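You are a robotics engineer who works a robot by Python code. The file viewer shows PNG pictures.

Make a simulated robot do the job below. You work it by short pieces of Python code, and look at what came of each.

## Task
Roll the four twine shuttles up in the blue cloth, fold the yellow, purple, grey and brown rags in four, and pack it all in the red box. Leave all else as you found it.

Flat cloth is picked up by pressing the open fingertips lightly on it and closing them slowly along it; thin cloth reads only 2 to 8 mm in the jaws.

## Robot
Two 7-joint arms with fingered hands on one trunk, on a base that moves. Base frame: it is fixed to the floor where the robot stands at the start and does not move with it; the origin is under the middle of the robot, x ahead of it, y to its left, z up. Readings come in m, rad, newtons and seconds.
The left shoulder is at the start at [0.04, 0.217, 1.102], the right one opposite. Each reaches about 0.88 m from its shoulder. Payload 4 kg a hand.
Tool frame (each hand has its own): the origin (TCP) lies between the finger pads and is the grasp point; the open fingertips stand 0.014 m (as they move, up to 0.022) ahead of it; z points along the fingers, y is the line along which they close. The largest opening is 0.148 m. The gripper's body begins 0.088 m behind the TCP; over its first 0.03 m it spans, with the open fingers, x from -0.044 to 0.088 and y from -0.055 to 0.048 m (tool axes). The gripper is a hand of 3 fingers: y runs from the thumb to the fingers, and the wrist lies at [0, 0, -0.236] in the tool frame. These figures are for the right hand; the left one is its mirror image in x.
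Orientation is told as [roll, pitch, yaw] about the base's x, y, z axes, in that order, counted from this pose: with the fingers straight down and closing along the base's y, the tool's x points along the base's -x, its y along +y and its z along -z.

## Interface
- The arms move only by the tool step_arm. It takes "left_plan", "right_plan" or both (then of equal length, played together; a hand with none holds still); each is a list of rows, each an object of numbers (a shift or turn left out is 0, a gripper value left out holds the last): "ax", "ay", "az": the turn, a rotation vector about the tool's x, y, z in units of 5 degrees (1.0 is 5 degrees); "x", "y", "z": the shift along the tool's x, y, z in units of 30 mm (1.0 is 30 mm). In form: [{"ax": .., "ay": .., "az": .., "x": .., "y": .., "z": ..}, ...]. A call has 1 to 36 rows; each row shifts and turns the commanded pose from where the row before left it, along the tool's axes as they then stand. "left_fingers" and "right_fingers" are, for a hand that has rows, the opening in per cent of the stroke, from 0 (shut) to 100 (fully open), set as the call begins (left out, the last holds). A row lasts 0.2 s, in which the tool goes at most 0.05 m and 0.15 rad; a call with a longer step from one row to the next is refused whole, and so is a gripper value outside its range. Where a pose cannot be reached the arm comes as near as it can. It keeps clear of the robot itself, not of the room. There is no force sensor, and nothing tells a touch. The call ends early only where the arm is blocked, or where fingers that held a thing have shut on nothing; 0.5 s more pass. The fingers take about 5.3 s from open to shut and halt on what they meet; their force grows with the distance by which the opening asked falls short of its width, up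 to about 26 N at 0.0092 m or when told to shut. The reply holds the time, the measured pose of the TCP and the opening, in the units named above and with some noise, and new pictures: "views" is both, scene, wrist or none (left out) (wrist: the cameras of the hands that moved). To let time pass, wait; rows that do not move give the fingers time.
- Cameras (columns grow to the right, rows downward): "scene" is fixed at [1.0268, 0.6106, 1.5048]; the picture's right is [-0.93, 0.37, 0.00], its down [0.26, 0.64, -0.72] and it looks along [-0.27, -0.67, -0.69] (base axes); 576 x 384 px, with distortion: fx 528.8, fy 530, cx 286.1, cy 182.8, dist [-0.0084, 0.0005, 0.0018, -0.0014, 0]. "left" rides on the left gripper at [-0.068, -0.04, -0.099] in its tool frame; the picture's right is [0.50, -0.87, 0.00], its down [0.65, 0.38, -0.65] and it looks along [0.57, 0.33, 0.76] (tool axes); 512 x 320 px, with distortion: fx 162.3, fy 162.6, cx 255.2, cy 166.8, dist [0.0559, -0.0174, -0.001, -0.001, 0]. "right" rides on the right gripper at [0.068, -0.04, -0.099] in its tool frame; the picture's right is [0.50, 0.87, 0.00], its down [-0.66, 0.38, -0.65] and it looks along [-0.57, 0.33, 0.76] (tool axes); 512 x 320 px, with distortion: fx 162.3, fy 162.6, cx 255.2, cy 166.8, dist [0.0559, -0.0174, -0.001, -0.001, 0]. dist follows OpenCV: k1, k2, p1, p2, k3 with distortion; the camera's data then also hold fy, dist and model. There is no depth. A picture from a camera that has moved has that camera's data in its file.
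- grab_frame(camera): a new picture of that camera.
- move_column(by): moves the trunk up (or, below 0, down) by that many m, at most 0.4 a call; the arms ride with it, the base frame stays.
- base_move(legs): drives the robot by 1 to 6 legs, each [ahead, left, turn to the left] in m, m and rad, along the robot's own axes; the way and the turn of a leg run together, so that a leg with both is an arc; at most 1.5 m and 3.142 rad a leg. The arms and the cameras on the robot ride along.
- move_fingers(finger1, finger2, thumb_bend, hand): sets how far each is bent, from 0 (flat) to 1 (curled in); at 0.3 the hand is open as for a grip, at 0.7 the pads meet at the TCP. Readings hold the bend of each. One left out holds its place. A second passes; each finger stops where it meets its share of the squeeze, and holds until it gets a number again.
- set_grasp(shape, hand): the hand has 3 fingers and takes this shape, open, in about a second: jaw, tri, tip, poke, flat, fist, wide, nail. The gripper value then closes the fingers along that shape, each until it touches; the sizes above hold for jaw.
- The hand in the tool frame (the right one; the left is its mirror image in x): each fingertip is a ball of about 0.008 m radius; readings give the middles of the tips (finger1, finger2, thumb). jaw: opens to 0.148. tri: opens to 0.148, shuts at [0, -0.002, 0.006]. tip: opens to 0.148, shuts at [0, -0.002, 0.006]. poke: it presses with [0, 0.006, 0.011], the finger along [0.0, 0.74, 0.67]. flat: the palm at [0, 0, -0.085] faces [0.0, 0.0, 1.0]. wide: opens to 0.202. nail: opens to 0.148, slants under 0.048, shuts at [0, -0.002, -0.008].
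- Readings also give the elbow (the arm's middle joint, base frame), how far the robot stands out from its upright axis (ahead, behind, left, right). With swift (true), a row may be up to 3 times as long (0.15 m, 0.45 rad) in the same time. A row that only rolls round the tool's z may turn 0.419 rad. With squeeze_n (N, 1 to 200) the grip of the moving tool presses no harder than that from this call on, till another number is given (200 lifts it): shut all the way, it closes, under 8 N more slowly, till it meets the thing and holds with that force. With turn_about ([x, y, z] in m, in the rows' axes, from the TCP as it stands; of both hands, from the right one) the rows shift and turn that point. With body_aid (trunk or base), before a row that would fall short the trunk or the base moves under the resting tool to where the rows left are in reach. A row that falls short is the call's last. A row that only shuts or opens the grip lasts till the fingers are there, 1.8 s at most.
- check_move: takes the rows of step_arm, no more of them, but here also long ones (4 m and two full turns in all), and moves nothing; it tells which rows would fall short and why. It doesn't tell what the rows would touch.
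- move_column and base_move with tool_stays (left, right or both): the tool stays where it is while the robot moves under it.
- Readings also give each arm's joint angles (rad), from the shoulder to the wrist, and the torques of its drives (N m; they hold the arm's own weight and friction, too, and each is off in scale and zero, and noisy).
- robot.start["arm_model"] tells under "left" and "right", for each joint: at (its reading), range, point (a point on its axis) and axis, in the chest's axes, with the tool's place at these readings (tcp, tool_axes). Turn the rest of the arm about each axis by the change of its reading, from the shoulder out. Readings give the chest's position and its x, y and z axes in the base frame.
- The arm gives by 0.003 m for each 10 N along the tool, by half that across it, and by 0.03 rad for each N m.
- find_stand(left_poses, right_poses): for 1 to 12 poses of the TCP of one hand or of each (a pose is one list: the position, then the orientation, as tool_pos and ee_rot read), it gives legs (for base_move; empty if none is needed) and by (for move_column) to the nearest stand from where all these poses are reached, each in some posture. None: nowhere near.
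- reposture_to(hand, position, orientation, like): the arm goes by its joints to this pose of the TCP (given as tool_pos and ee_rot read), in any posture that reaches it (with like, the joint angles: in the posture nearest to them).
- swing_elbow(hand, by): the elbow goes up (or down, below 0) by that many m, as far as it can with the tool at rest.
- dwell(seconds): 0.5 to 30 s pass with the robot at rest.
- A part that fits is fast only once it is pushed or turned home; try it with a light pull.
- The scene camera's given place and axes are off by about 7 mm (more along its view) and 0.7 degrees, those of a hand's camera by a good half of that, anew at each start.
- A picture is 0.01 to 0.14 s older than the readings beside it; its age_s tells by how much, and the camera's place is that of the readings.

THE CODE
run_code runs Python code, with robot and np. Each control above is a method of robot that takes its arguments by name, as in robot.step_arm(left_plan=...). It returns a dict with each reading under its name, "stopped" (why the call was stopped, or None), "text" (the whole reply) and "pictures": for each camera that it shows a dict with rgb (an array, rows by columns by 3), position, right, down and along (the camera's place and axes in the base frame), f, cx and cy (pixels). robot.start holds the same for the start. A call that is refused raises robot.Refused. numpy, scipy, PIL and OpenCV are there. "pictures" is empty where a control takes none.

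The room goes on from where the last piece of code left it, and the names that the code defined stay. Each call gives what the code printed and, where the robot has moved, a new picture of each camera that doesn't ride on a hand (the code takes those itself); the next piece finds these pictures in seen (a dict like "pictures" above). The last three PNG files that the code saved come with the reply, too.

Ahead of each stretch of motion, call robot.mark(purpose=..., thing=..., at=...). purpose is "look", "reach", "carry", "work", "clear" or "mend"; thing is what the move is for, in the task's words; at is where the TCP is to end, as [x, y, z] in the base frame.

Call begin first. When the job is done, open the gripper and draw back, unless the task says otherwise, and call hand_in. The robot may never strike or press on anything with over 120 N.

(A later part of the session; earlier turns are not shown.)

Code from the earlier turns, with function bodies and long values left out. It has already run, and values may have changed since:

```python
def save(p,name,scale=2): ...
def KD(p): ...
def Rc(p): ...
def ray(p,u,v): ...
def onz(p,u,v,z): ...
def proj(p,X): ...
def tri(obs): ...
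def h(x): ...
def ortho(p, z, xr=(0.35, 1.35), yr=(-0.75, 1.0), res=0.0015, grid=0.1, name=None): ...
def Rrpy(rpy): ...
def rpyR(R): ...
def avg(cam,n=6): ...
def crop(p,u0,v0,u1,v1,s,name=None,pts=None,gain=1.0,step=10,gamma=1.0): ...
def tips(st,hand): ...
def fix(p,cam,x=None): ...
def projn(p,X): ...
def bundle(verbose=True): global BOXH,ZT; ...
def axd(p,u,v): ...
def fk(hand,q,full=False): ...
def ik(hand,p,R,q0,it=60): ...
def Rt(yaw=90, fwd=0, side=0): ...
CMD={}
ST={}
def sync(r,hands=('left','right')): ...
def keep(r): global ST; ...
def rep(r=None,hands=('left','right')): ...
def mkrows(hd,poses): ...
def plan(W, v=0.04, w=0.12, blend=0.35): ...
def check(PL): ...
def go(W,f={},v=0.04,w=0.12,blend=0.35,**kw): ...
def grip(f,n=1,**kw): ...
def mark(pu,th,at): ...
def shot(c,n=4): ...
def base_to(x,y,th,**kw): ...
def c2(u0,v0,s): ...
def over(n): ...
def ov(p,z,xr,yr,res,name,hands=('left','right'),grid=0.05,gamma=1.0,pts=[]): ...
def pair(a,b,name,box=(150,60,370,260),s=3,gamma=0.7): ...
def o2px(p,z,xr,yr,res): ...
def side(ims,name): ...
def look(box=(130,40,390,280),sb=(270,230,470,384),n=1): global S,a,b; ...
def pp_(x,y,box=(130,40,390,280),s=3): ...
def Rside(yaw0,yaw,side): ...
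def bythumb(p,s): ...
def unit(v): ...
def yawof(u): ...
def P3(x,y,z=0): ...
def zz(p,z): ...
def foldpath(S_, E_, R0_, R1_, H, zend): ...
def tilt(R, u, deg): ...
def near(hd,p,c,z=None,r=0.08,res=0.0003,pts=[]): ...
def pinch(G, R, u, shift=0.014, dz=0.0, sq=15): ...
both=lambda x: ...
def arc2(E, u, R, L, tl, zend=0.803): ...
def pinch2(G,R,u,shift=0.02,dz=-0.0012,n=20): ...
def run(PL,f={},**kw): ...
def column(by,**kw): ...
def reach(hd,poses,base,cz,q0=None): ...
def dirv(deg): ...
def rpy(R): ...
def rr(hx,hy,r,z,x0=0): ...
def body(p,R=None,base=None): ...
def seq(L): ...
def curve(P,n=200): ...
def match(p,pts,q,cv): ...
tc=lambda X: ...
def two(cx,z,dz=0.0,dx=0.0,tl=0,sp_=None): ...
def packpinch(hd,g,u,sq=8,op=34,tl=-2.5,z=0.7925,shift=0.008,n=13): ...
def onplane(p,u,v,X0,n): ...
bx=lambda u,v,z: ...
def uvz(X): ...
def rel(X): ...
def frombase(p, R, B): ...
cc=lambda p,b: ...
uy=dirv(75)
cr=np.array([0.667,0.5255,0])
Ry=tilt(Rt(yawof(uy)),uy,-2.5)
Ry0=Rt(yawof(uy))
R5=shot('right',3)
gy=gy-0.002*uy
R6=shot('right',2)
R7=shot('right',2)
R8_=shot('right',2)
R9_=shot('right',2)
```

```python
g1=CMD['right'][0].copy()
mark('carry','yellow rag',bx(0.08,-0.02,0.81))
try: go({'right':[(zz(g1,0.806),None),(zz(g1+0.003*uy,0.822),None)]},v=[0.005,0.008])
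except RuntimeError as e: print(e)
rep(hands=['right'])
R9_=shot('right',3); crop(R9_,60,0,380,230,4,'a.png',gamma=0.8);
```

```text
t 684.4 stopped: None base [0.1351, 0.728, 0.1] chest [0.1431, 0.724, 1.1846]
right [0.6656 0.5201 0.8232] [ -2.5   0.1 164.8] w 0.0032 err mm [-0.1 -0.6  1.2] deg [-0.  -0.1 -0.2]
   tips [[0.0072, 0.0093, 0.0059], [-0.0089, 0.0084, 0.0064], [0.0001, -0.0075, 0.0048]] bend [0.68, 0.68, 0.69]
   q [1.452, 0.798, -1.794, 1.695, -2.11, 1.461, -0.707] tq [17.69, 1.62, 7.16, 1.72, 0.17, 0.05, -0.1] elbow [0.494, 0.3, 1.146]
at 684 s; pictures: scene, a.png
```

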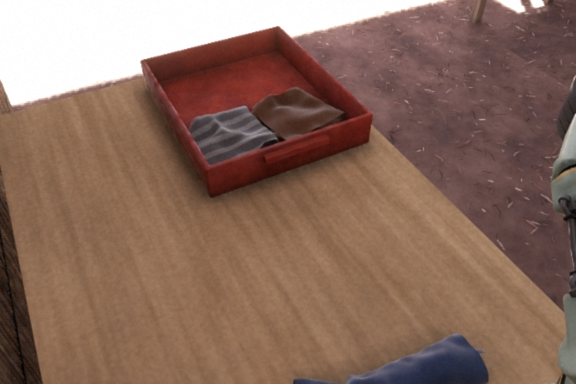

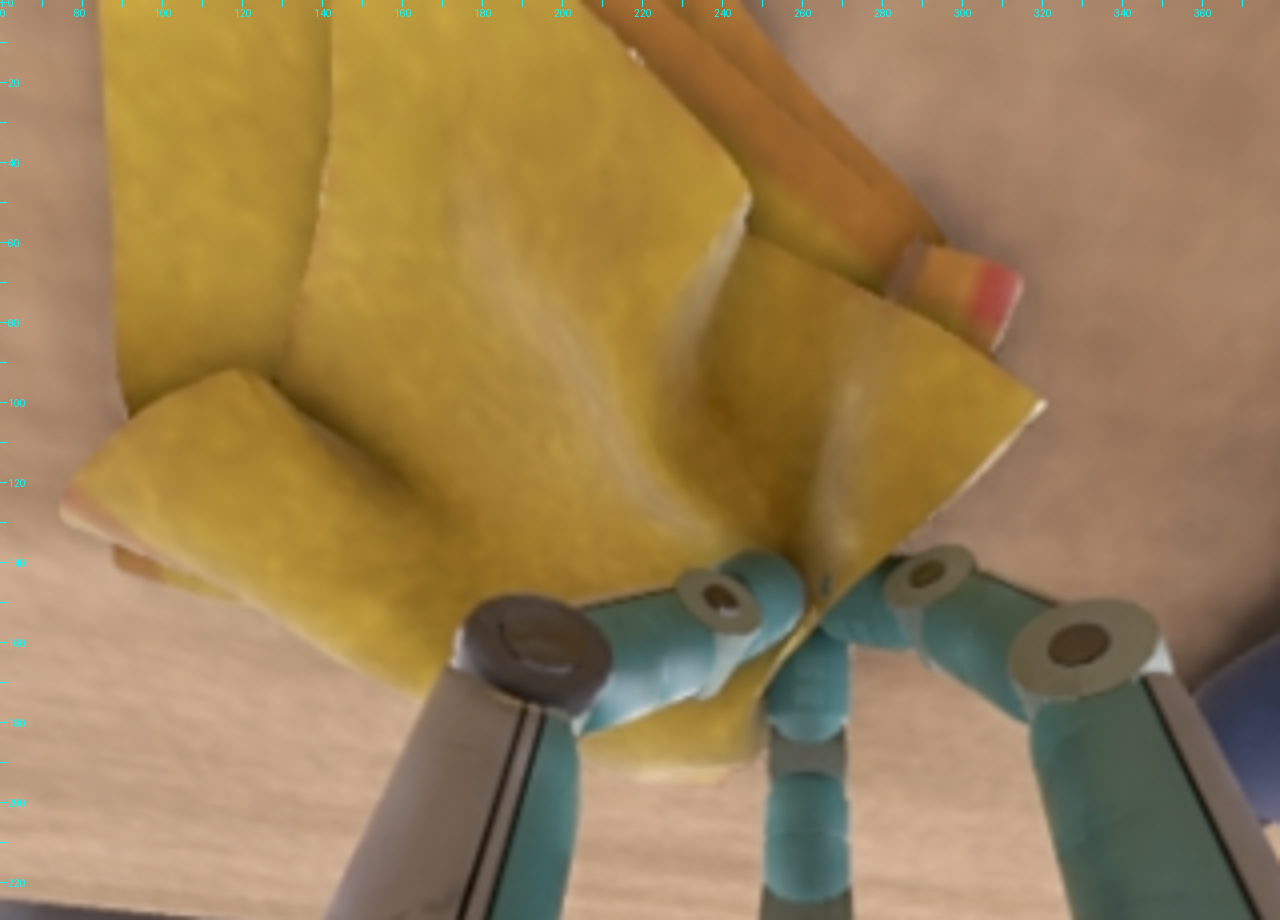

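```python
for nm,uv,uv2 in [('inner',(309,78),(314,68)),('outer',(316,112),(321,101))]:
    X=onz(R8_,*uv,0.79); print(nm,X,'if still:',proj(R9_,X).round(0),'if lifted 26mm:',proj(R9_,X+[0,0.002,0.026]).round(0),'seen',uv2)
Ll=shot('left',3); save(Ll,'l.png',2)
crop(R9_,220,40,340,170,8,'a.png',gamma=0.8);
```

```text
inner [0.7251 0.5029 0.79  ] if still: [[304.  70.]] if lifted 26mm: [[309.  78.]] seen (314, 68)
outer [0.7079 0.489  0.79  ] if still: [[310. 100.]] if lifted 26mm: [[316. 112.]] seen (321, 101)
at 684 s; pictures: l.png, a.png
```

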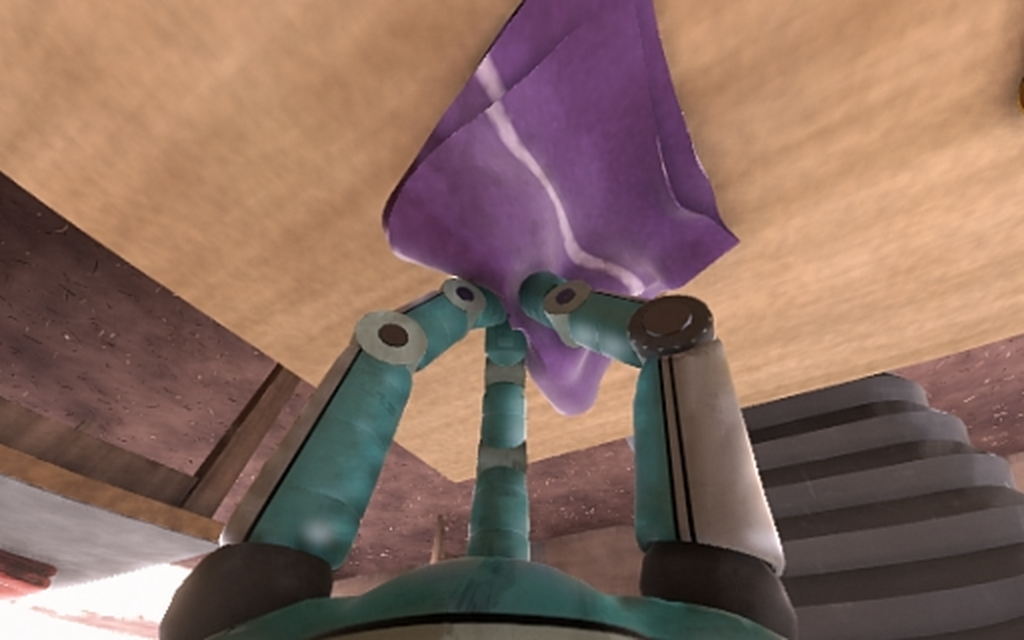

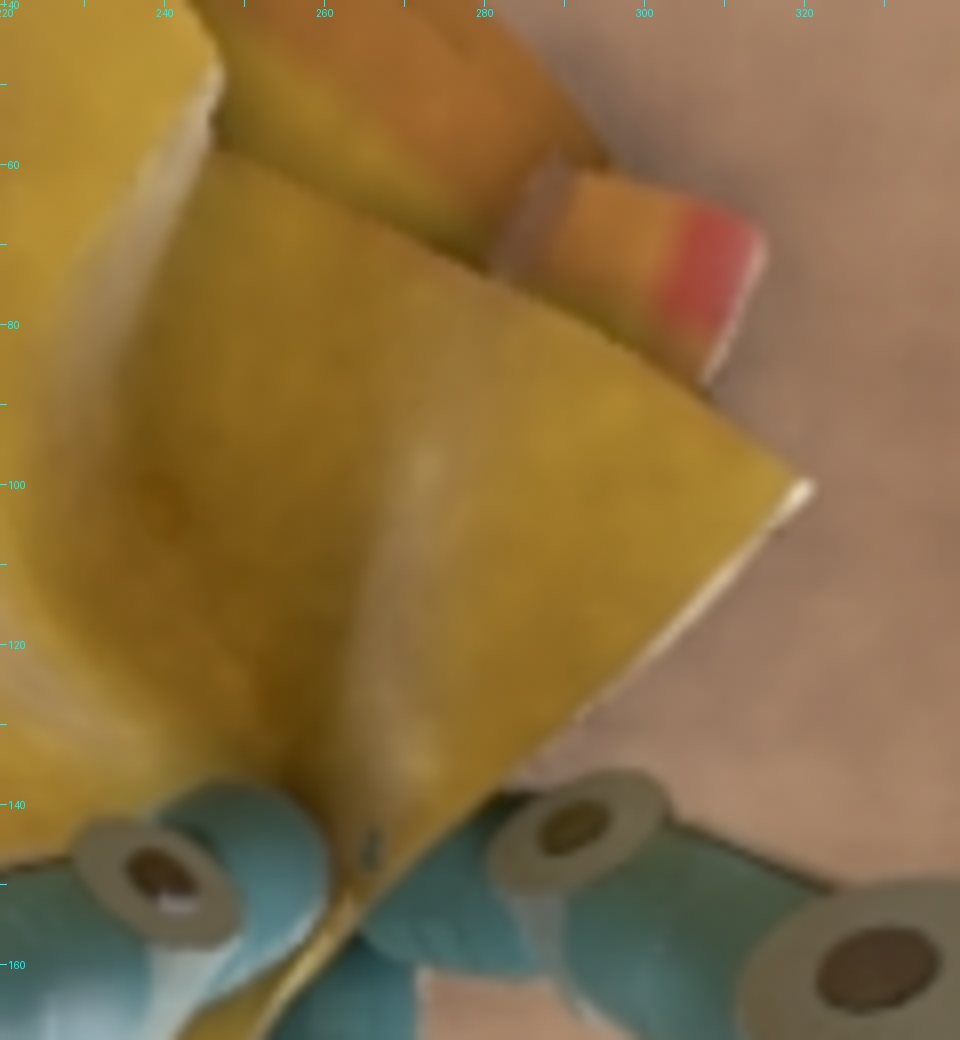

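```python
try: go({'right':[(zz(g1+0.008*uy,0.848),Ry0)]},v=0.008)
except RuntimeError as e: print(e)
rep(hands=['right'])
R10=shot('right',3); crop(R10,60,0,380,230,4,'a.png',gamma=0.8);
```

```text
t 685.6 stopped: None base [0.1351, 0.7279, 0.1] chest [0.1432, 0.7242, 1.1846]
right [0.6667 0.5253 0.8489] [  0.    0.  164.8] w 0.0032 err mm [-0.3 -0.2  0.9] deg [-0.   0.  -0.2]
   tips [[0.0072, 0.0093, 0.0059], [-0.0089, 0.0084, 0.0064], [0.0001, -0.0075, 0.0048]] bend [0.68, 0.68, 0.69]
   q [1.52, 0.77, -1.81, 1.703, -2.105, 1.548, -0.71] tq [17.66, 0.4, 6.88, 0.82, 0.2, 0.09, -0.03] elbow [0.502, 0.308, 1.164]
at 686 s; pictures: scene, a.png
```

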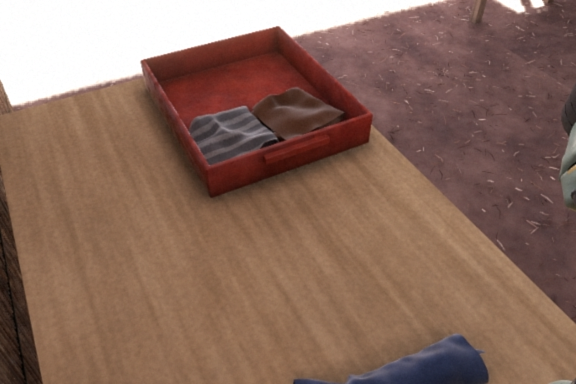

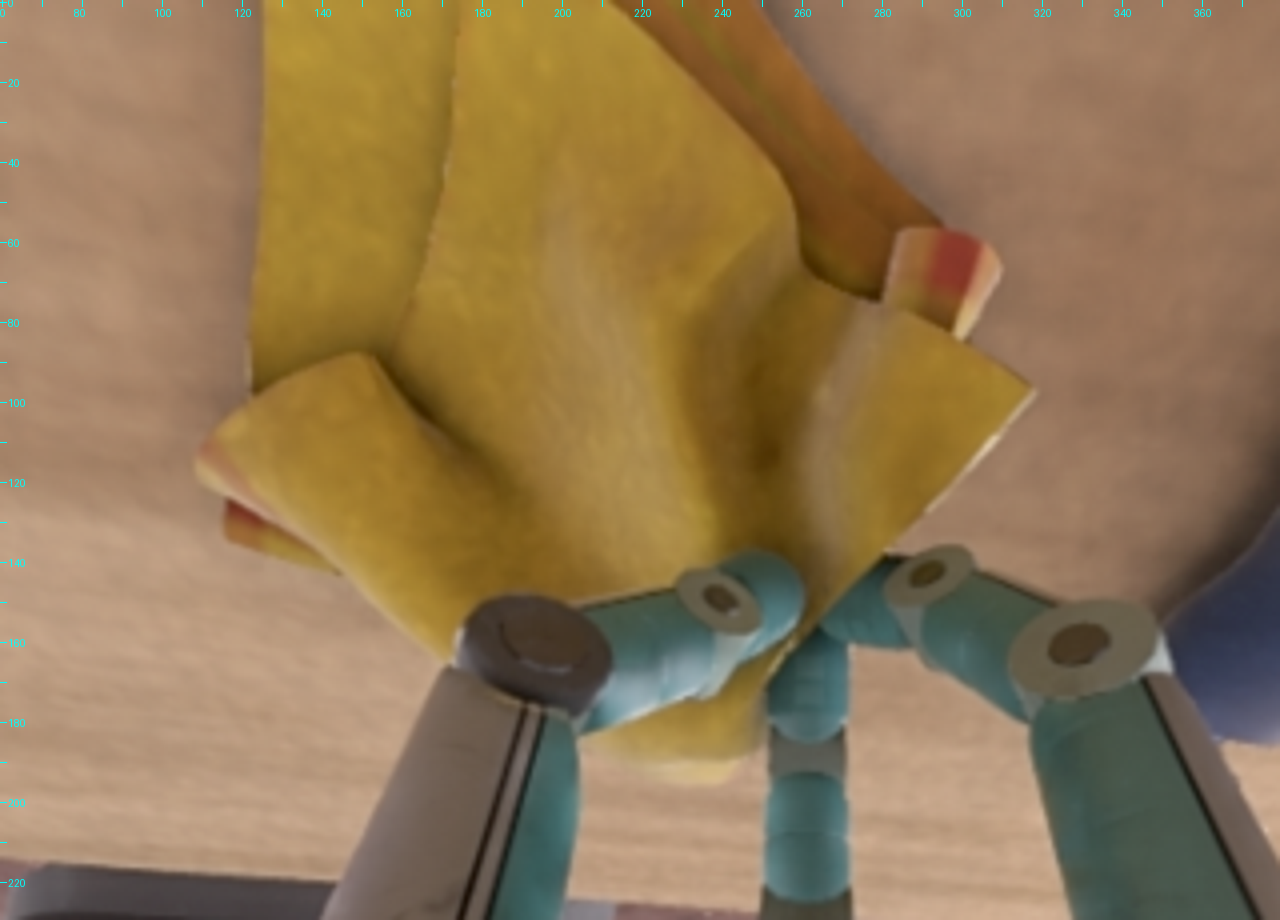

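```python
side([ov(R7,0.787,(0.56,0.78),(0.46,0.72),0.0005,None,hands=[],gamma=0.8),ov(R9_,0.787,(0.56,0.78),(0.46,0.72),0.0005,None,hands=[],gamma=0.8),ov(R10,0.787,(0.56,0.78),(0.46,0.72),0.0005,None,hands=[],gamma=0.8)],'a.png')
print(tri([(R9_,309,73),(R10,299,65)]))
```

```text
(array([0.7531, 0.5767, 1.0594]), [0.0003, 0.0003])
at 686 s; pictures: a.png
```

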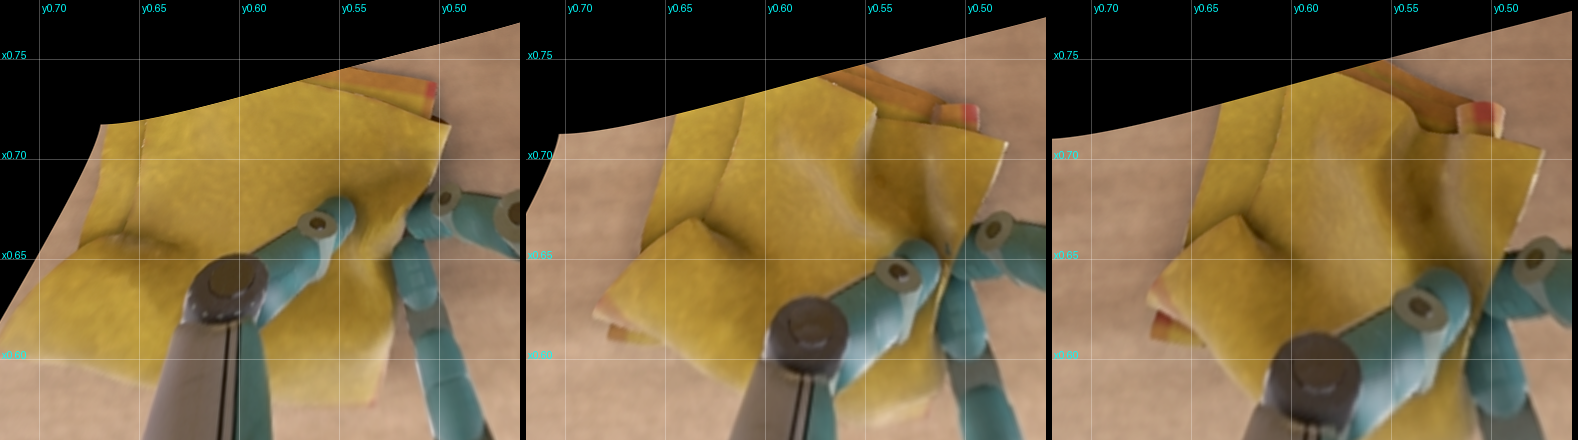

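```python
mark('mend','yellow rag',zz(g1,0.799))
go({'right':[(zz(g1-0.004*uy,0.82),Ry0),(zz(g1-0.010*uy,0.7985),Ry0)]},v=[0.009,0.006]); rep(hands=['right'])
R11=shot('right',2)
keep(robot.move_fingers(thumb_bend=0.52,hand='right')); rep(hands=['right'])
R12=shot('right',1); R12=shot('right',2)
side([crop(R11,60,0,380,230,2,gamma=0.8),crop(R12,60,0,380,230,2,gamma=0.8)],'a.png')
side([ov(R11,0.787,(0.56,0.78),(0.46,0.72),0.0004,None,hands=[],gamma=0.8),ov(R12,0.787,(0.56,0.78),(0.46,0.72),0.0004,None,hands=['right'],gamma=0.8)],'b.png')
```

```text
t 687.7 stopped: None base [0.1351, 0.7279, 0.1] chest [0.143, 0.7239, 1.1846]
right [0.6629 0.5083 0.8008] [  0.    0.  164.8] w 0.0032 err mm [0.6 0.2 2.3] deg [ 0.   0.  -0.2]
   tips [[0.0072, 0.0093, 0.0059], [-0.0091, 0.0086, 0.0062], [0.0001, -0.0075, 0.0048]] bend [0.68, 0.68, 0.69]
   q [1.422, 0.785, -1.82, 1.663, -2.138, 1.454, -0.709] tq [15.52, 1.81, 6.56, 1.49, 0.13, -0.02, 0.0] elbow [0.495, 0.303, 1.137]
t 689.2 stopped: None base [0.1351, 0.7279, 0.1] chest [0.1431, 0.7239, 1.1846]
right [0.6626 0.5083 0.8   ] [  0.   -0.1 164.8] w 0.0248 err mm [0.3 0.2 1.5] deg [ 0.   0.1 -0.2]
   tips [[0.0081, 0.0065, 0.0058], [-0.009, 0.0051, 0.0065], [-0.0002, -0.0331, 0.0067]] bend [0.69, 0.69, 0.56]
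   q [1.421, 0.785, -1.82, 1.663, -2.138, 1.452, -0.709] tq [17.07, 1.25, 7.03, 1.16, 0.14, -0.02, -0.03] elbow [0.495, 0.303, 1.137]
at 690 s; pictures: scene, a.png, b.png
```

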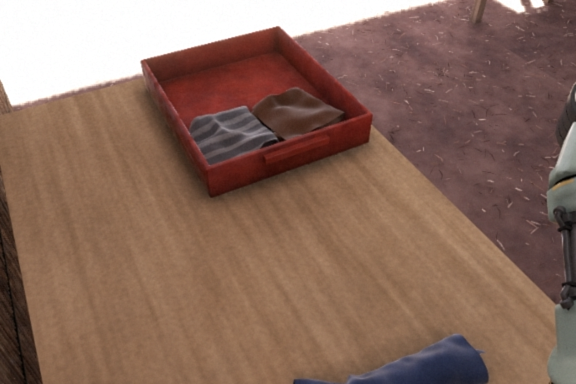

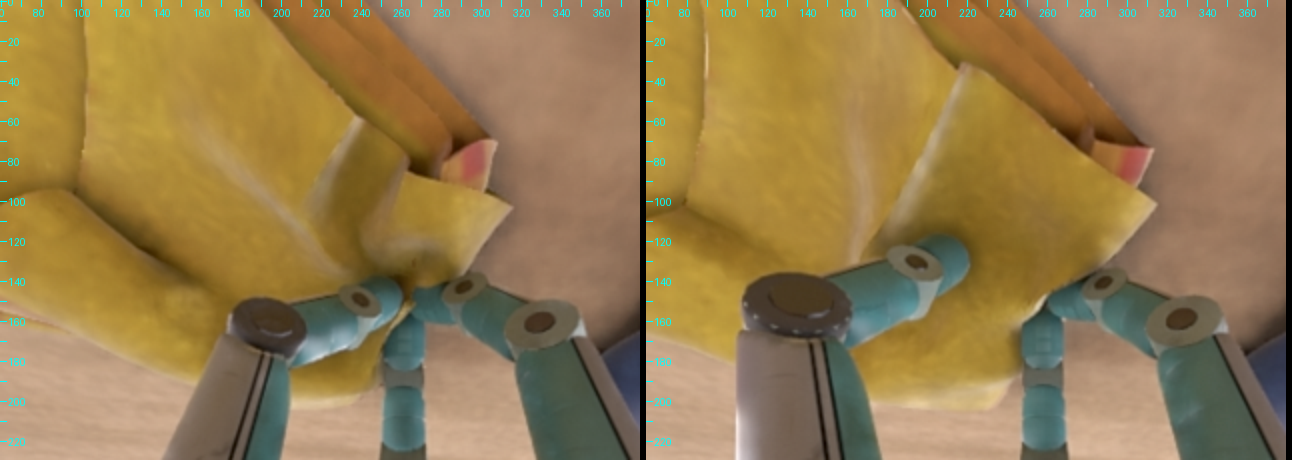

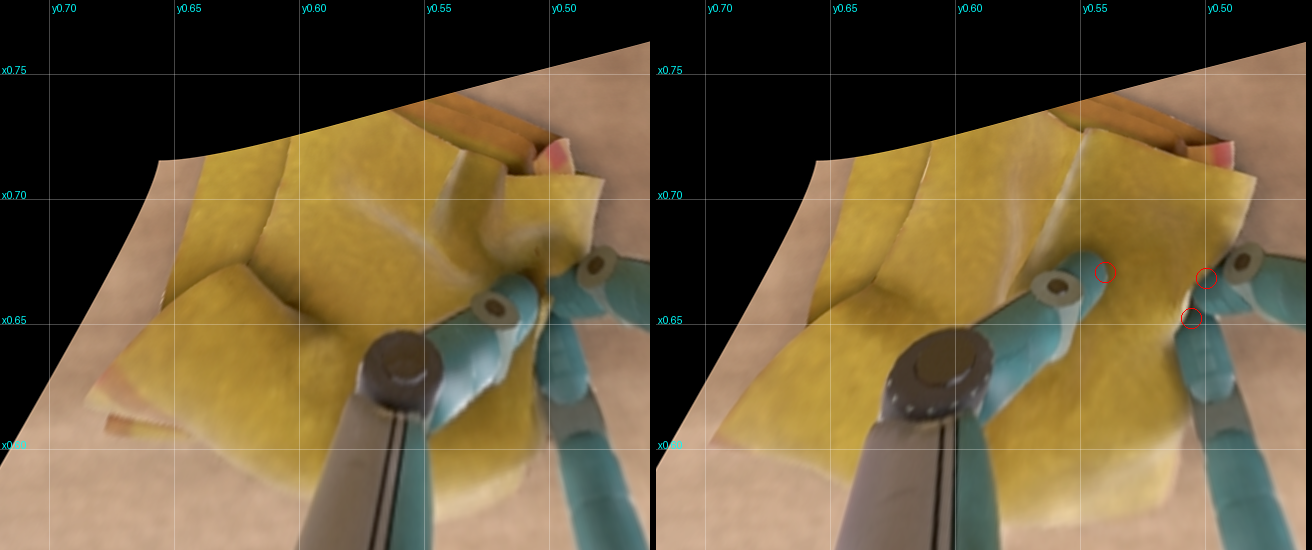

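```python
c=CMD['right'][0].copy()
Rk=tilt(Ry0,uy,8)
go({'right':[(zz(c,0.826),Ry0)]},v=0.01)
keep(robot.move_fingers(thumb_bend=0.40,hand='right'))
th=np.array([0.690,0.592,0]); a=th-0.0625*uy
go({'right':[(zz(a,0.826),Rk),(zz(a,0.8074),Rk)]},v=[0.015,0.005]); rep(hands=['right']); print(tips(ST,'right'))
R13=shot('right',2)
go({'right':[(zz(a+0.018*uy,0.8074),Rk)]},v=0.004); rep(hands=['right']); print(tips(ST,'right'))
R14=shot('right',2)
side([crop(R13,20,0,380,230,2,gamma=0.8),crop(R14,20,0,380,230,2,gamma=0.8)],'a.png')
side([ov(R13,0.787,(0.56,0.78),(0.46,0.72),0.0004,None,hands=[],gamma=0.8),ov(R14,0.787,(0.56,0.78),(0.46,0.72),0.0004,None,hands=['right'],gamma=0.8)],'b.png')
```

```text
t 693.4 stopped: None base [0.1351, 0.7279, 0.1] chest [0.1433, 0.7243, 1.1846]
right [0.6741 0.5316 0.8096] [  8.1   0.2 164.8] w 0.0553 err mm [ 0.3 -0.   2.2] deg [-0.1 -0.1 -0.2]
   tips [[0.0081, 0.0065, 0.0058], [-0.009, 0.0051, 0.0065], [-0.0003, -0.0639, 0.006]] bend [0.69, 0.69, 0.42]
   q [1.482, 0.63, -1.887, 1.573, -2.164, 1.595, -0.7] tq [17.82, 0.54, 7.02, 1.14, 0.01, -0.05, 0.04] elbow [0.526, 0.352, 1.149]
[[0.68   0.5225 0.8048]
 [0.6639 0.5282 0.8039]
 [0.6902 0.5919 0.7947]]
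t 694.9 stopped: None base [0.1351, 0.7279, 0.1] chest [0.1433, 0.7245, 1.1846]
right [0.6785 0.5495 0.8093] [  8.1   0.1 164.8] w 0.0553 err mm [0.  0.5 1.9] deg [-0.1 -0.1 -0.2]
   tips [[0.0081, 0.0065, 0.0058], [-0.009, 0.0051, 0.0065], [-0.0003, -0.0639, 0.006]] bend [0.69, 0.69, 0.42]
   q [1.478, 0.585, -1.881, 1.539, -2.157, 1.602, -0.691] tq [18.28, 0.39, 6.98, 0.77, 0.07, -0.02, 0.02] elbow [0.532, 0.367, 1.147]
[[0.6844 0.5404 0.8045]
 [0.6683 0.5461 0.8036]
 [0.6946 0.6098 0.7944]]
at 695 s; pictures: scene, a.png, b.png
```

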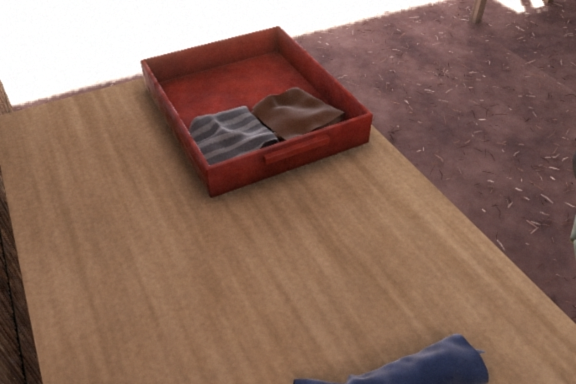

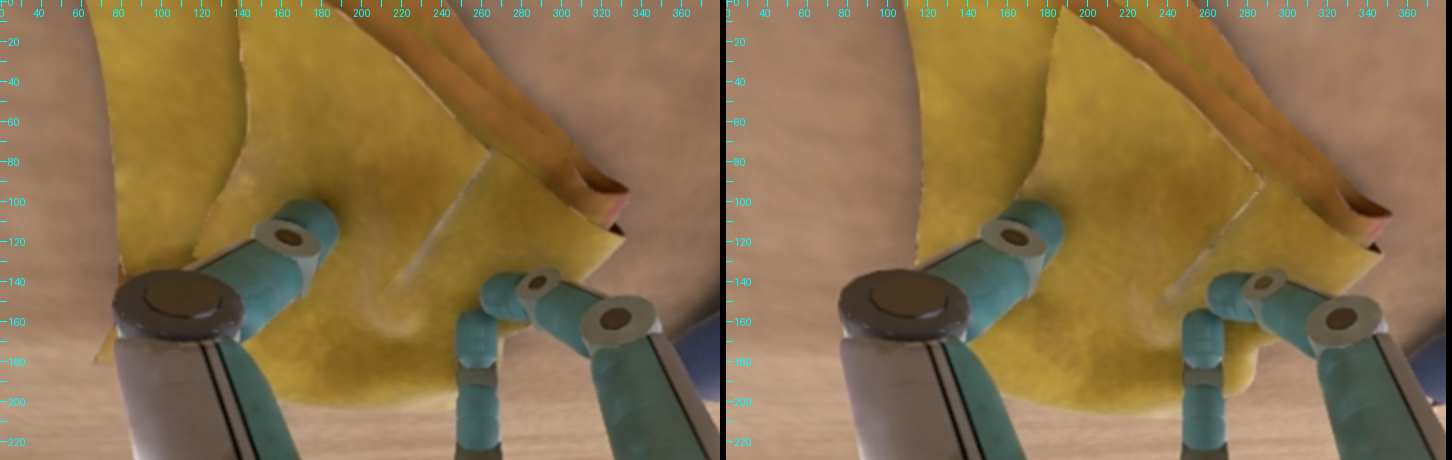

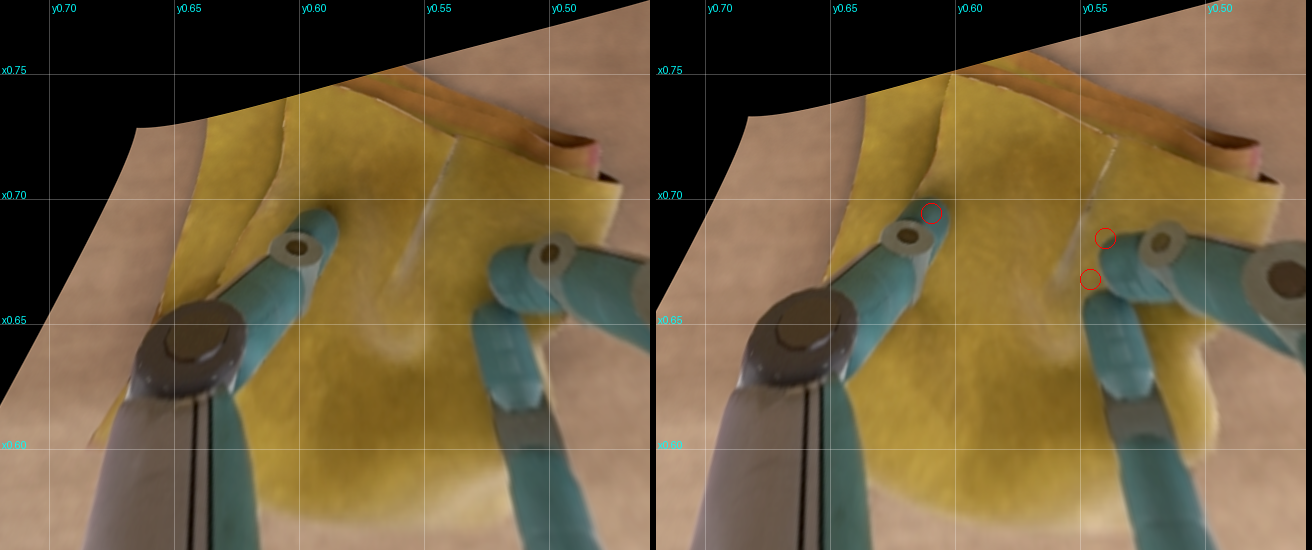

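```python
a=np.array([0.688,0.586,0])-0.0625*uy
go({'right':[(zz(a,0.810),Rk),(zz(a,0.8054),Rk)]},v=[0.012,0.003],blend=0.15); print(tips(ST,'right')[2])
go({'right':[(zz(a+0.016*uy,0.8054),Rk)]},v=0.004); print(tips(ST,'right')[2])
R15=shot('right',2)
side([crop(R14,20,0,380,230,2,gamma=0.8),crop(R15,20,0,380,230,2,gamma=0.8)],'a.png')
side([ov(R14,0.787,(0.56,0.78),(0.46,0.72),0.0004,None,hands=[],gamma=0.8),ov(R15,0.787,(0.56,0.78),(0.46,0.72),0.0004,None,hands=['right'],gamma=0.8)],'b.png')
```

```text
[0.6879 0.5859 0.7921]
[0.6919 0.6017 0.7918]
at 698 s; pictures: scene, a.png, b.png
```

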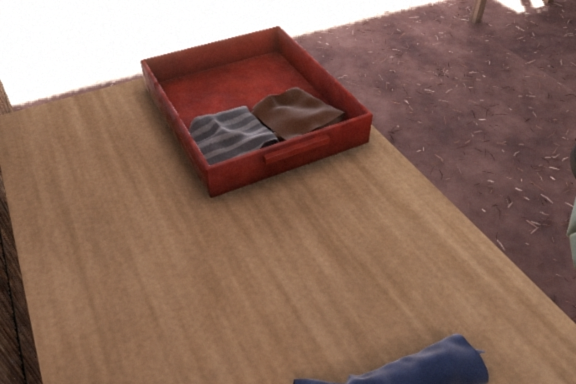

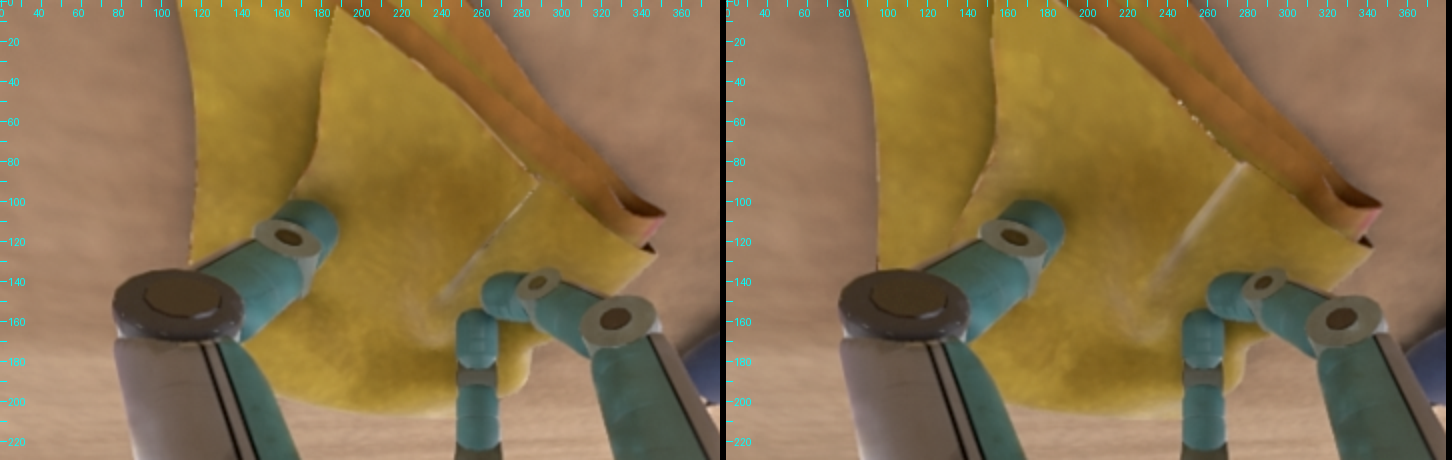

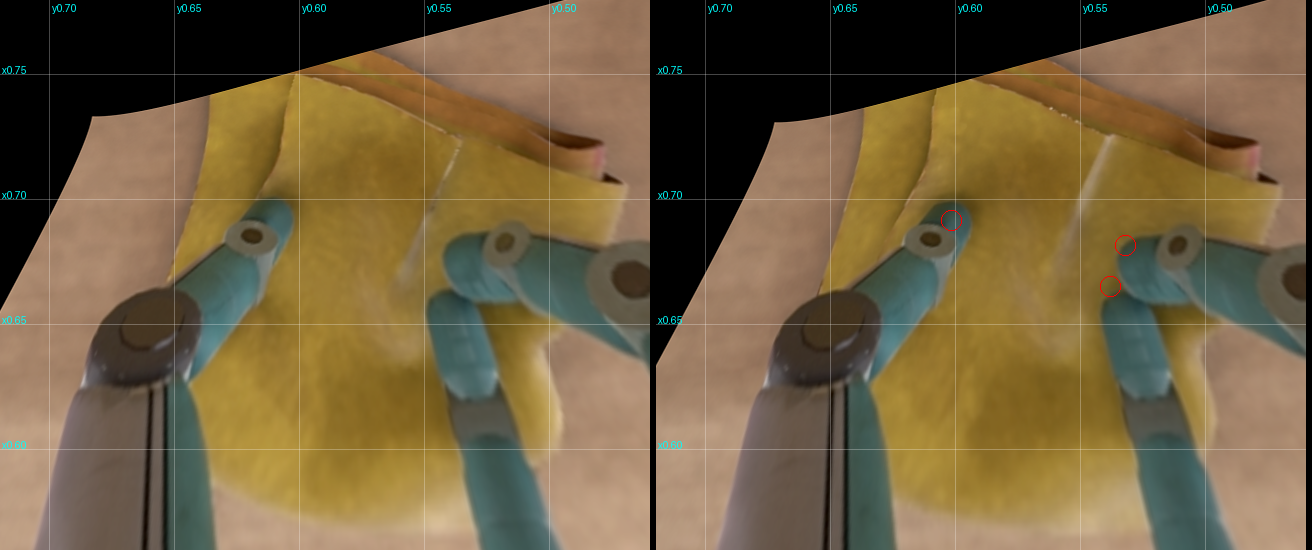

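```python
b=a+0.016*uy
go({'right':[(zz(b,0.8038),Rk)]},v=0.002); print(tips(ST,'right')[2])
go({'right':[(zz(b+0.012*uy,0.8038),Rk)]},v=0.003); print(tips(ST,'right')[2])
R16=shot('right',2)
side([ov(R15,0.787,(0.56,0.78),(0.46,0.72),0.0004,None,hands=[],gamma=0.8),ov(R16,0.787,(0.56,0.78),(0.46,0.72),0.0004,None,hands=['right'],gamma=0.8)],'b.png')
```

```text
[0.6921 0.602  0.7908]
[0.6947 0.6135 0.7906]
at 699 s; pictures: scene, b.png
```

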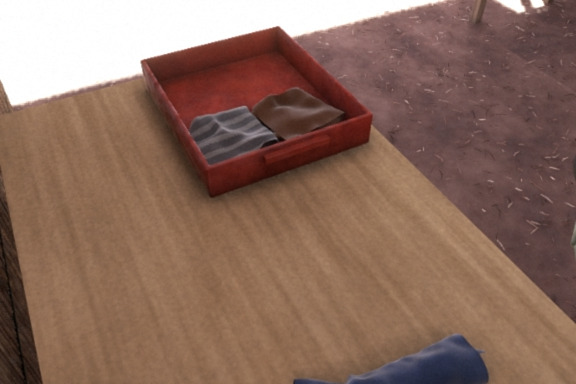

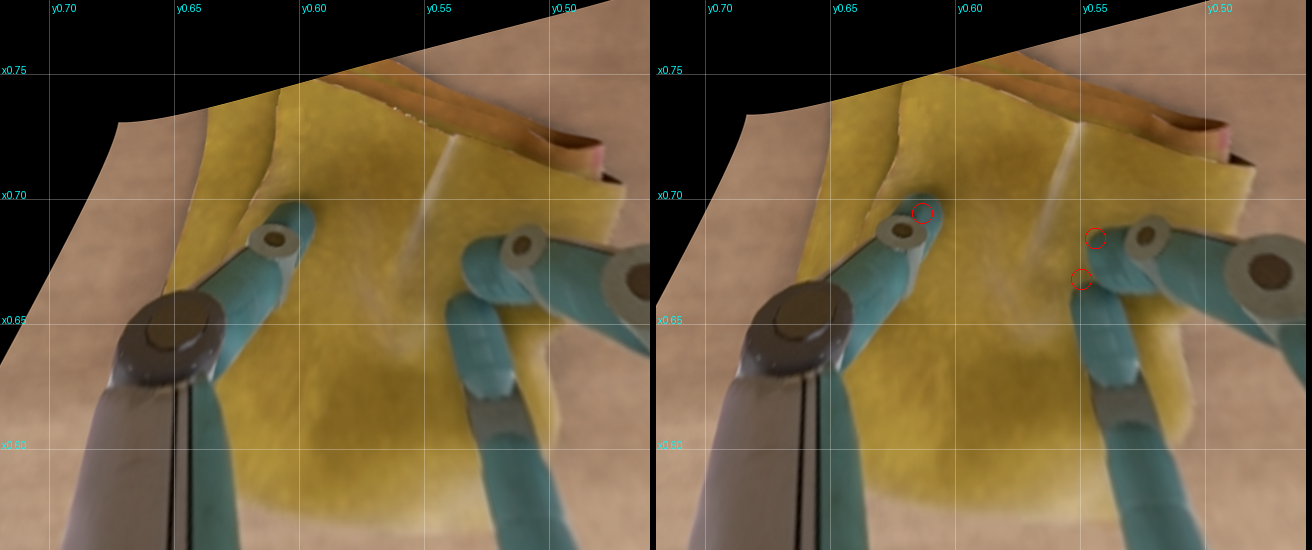

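```python
uy=dirv(74); Ry0=Rt(yawof(uy)); gy=np.array([0.661,0.530,0])
mark('reach','yellow rag',zz(gy,0.7935))
c=CMD['right'][0].copy()
go({'right':[(zz(c,0.82),Rk),(zz(gy,0.822),Ry0),(zz(gy,0.804),Ry0),(zz(gy,0.7935),Ry0)]},v=[0.008,0.012,0.008,0.004],blend=0.2); rep(hands=['right'])
R17=shot('right',2)
keep(robot.move_fingers(thumb_bend=0.55,hand='right')); rep(hands=['right'])
R18=shot('right',1); R18=shot('right',2)
side([crop(R17,40,0,380,230,2,gamma=0.8),crop(R18,40,0,380,230,2,gamma=0.8)],'a.png')
side([ov(R17,0.787,(0.56,0.78),(0.46,0.72),0.0004,None,hands=[],gamma=0.8),ov(R18,0.787,(0.56,0.78),(0.46,0.72),0.0004,None,hands=['right'],gamma=0.8)],'b.png')
```

```text
t 701.6 stopped: None base [0.1351, 0.7279, 0.1] chest [0.1425, 0.7242, 1.1847]
right [0.6613 0.5307 0.7971] [  0.2   0.  163.9] w 0.0549 err mm [0.3 0.7 3.6] deg [-0.2  0.  -0.1]
   tips [[0.0077, 0.0055, 0.0055], [-0.009, 0.0051, 0.0065], [-0.0003, -0.0639, 0.006]] bend [0.7, 0.69, 0.42]
   q [1.412, 0.737, -1.817, 1.66, -2.154, 1.463, -0.648] tq [15.0, 0.84, 6.04, 0.87, -0.1, -0.37, -0.04] elbow [0.504, 0.318, 1.132]
t 702.6 stopped: None base [0.1351, 0.728, 0.1] chest [0.1424, 0.7244, 1.1846]
right [0.6617 0.5312 0.7972] [ -0.1   0.1 164. ] w 0.029 err mm [0.7 1.2 3.7] deg [ 0.1 -0.1 -0. ]
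   tips [[0.0077, 0.0055, 0.0055], [-0.009, 0.0051, 0.0065], [0.0004, -0.0376, 0.0061]] bend [0.7, 0.69, 0.54]
   q [1.41, 0.738, -1.813, 1.66, -2.154, 1.459, -0.649] tq [15.12, 1.37, 4.77, 1.22, -0.02, 0.19, 0.01] elbow [0.504, 0.318, 1.132]
at 703 s; pictures: scene, a.png, b.png
```

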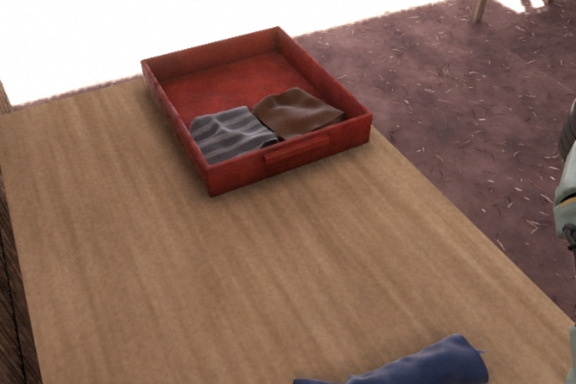

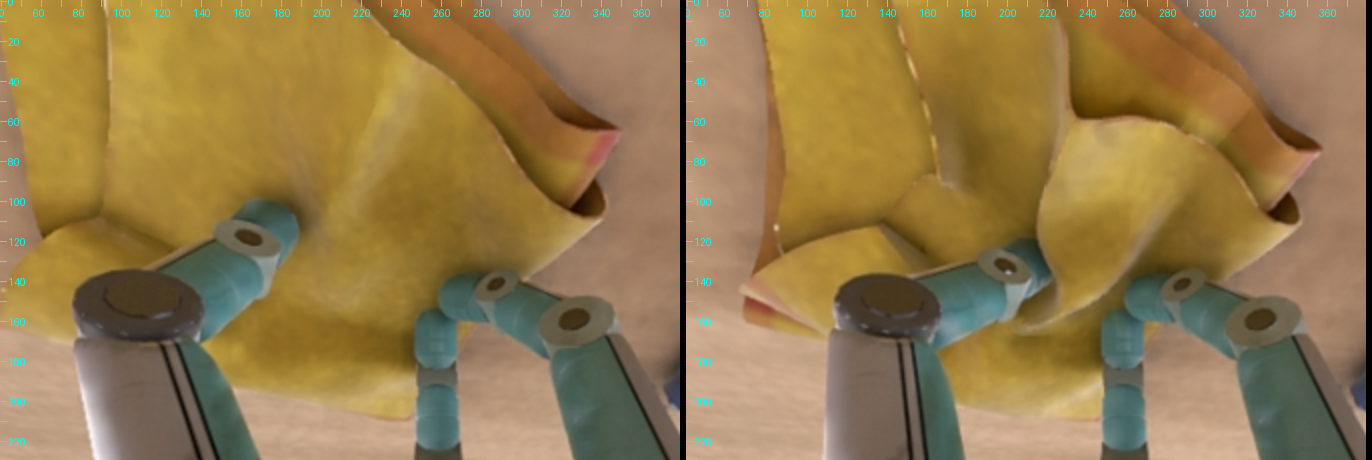

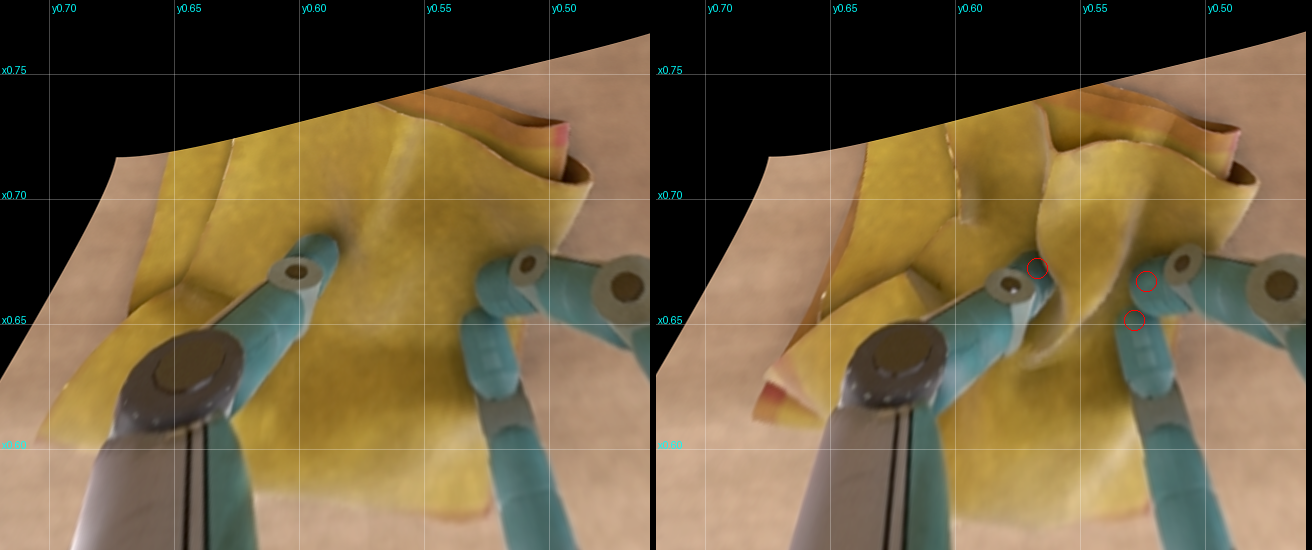

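```python
go({'right':[(zz(gy,0.7912),Ry0)]},v=0.003); rep(hands=['right'])
keep(robot.move_fingers(thumb_bend=0.75,hand='right')); rep(hands=['right'])
R19=shot('right',2); R19=shot('right',2)
side([crop(R18,40,0,380,230,2,gamma=0.8),crop(R19,40,0,380,230,2,gamma=0.8)],'a.png')
side([ov(R18,0.787,(0.56,0.78),(0.46,0.72),0.0004,None,hands=[],gamma=0.8),ov(R19,0.787,(0.56,0.78),(0.46,0.72),0.0004,None,hands=['right'],gamma=0.8)],'b.png')
```

```text
t 703.1 stopped: None base [0.1351, 0.728, 0.1] chest [0.1422, 0.7245, 1.1847]
right [0.6618 0.5314 0.797 ] [ -0.1   0.1 164. ] w 0.029 err mm [0.8 1.4 5.8] deg [ 0.1 -0.1 -0. ]
   tips [[0.0077, 0.0055, 0.0055], [-0.009, 0.0051, 0.0065], [0.0004, -0.0376, 0.0061]] bend [0.7, 0.69, 0.54]
   q [1.41, 0.737, -1.813, 1.658, -2.154, 1.459, -0.649] tq [12.64, 0.99, 4.5, 0.75, -0.14, -0.14, -0.03] elbow [0.504, 0.318, 1.132]
t 704.4 stopped: None base [0.1351, 0.728, 0.1] chest [0.1419, 0.7249, 1.1846]
right [0.6627 0.533  0.7982] [ -0.5   0.2 164.1] w 0.0126 err mm [1.7 3.  7. ] deg [ 0.4 -0.3  0.1]
   tips [[0.0081, 0.006, 0.0049], [-0.0079, 0.0048, 0.005], [0.0002, -0.0211, 0.0069]] bend [0.69, 0.69, 0.65]
   q [1.408, 0.74, -1.808, 1.66, -2.152, 1.454, -0.649] tq [12.33, 1.96, 2.81, 0.45, -0.18, 0.65, 0.01] elbow [0.504, 0.317, 1.132]
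at 705 s; pictures: scene, a.png, b.png
```

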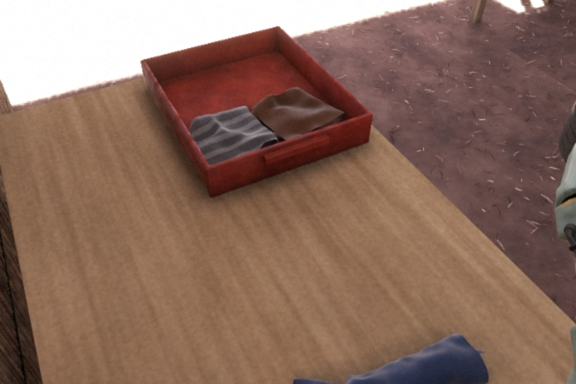

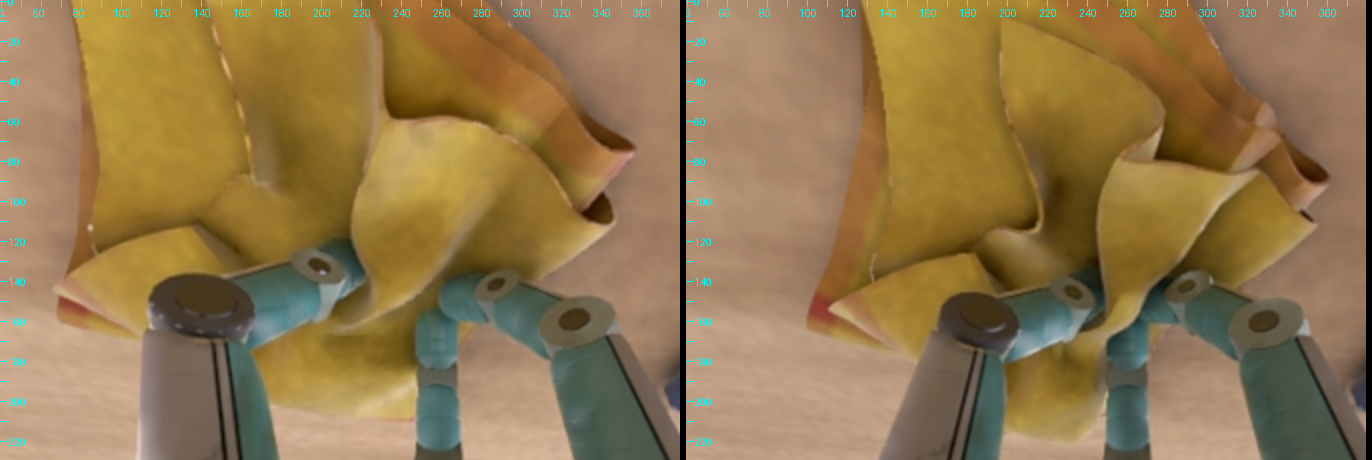

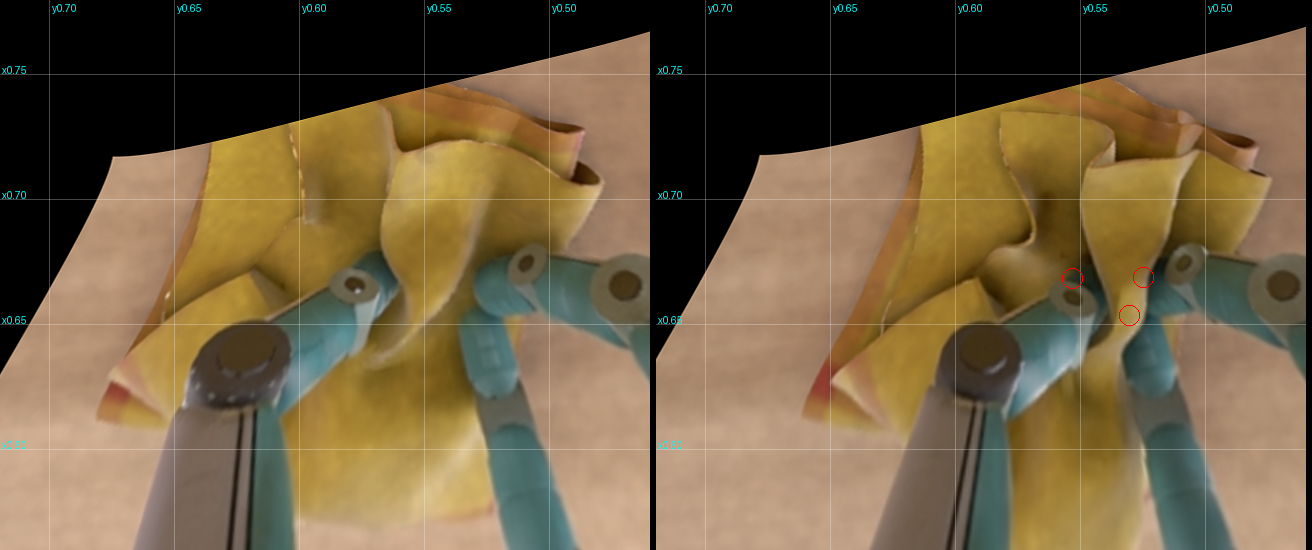

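```python
g1=CMD['right'][0].copy()
mark('carry','yellow rag',bx(0.08,-0.02,0.81))
try: go({'right':[(zz(g1,0.806),None),(zz(g1+0.003*uy,0.838),None)]},v=[0.005,0.009])
except RuntimeError as e: print(e)
rep(hands=['right'])
R20=shot('right',3); crop(R20,60,0,380,230,4,'a.png',gamma=0.8)
ov(R20,0.787,(0.56,0.78),(0.46,0.72),0.0004,'b.png',hands=['right'],gamma=0.8);
```

```text
t 707.1 stopped: None base [0.1351, 0.7279, 0.1] chest [0.1432, 0.7241, 1.1846]
right [0.6618 0.5331 0.839 ] [  0.2   0.  164. ] w 0.0056 err mm [-0.   0.2  1. ] deg [-0.2  0.  -0. ]
   tips [[0.0083, 0.0097, 0.0061], [-0.0081, 0.0088, 0.0064], [0.0003, -0.0089, 0.0061]] bend [0.68, 0.68, 0.69]
   q [1.496, 0.754, -1.808, 1.714, -2.126, 1.539, -0.663] tq [17.93, 1.41, 7.25, 1.27, 0.19, 0.13, -0.09] elbow [0.504, 0.313, 1.157]
at 707 s; pictures: scene, a.png, b.png
```

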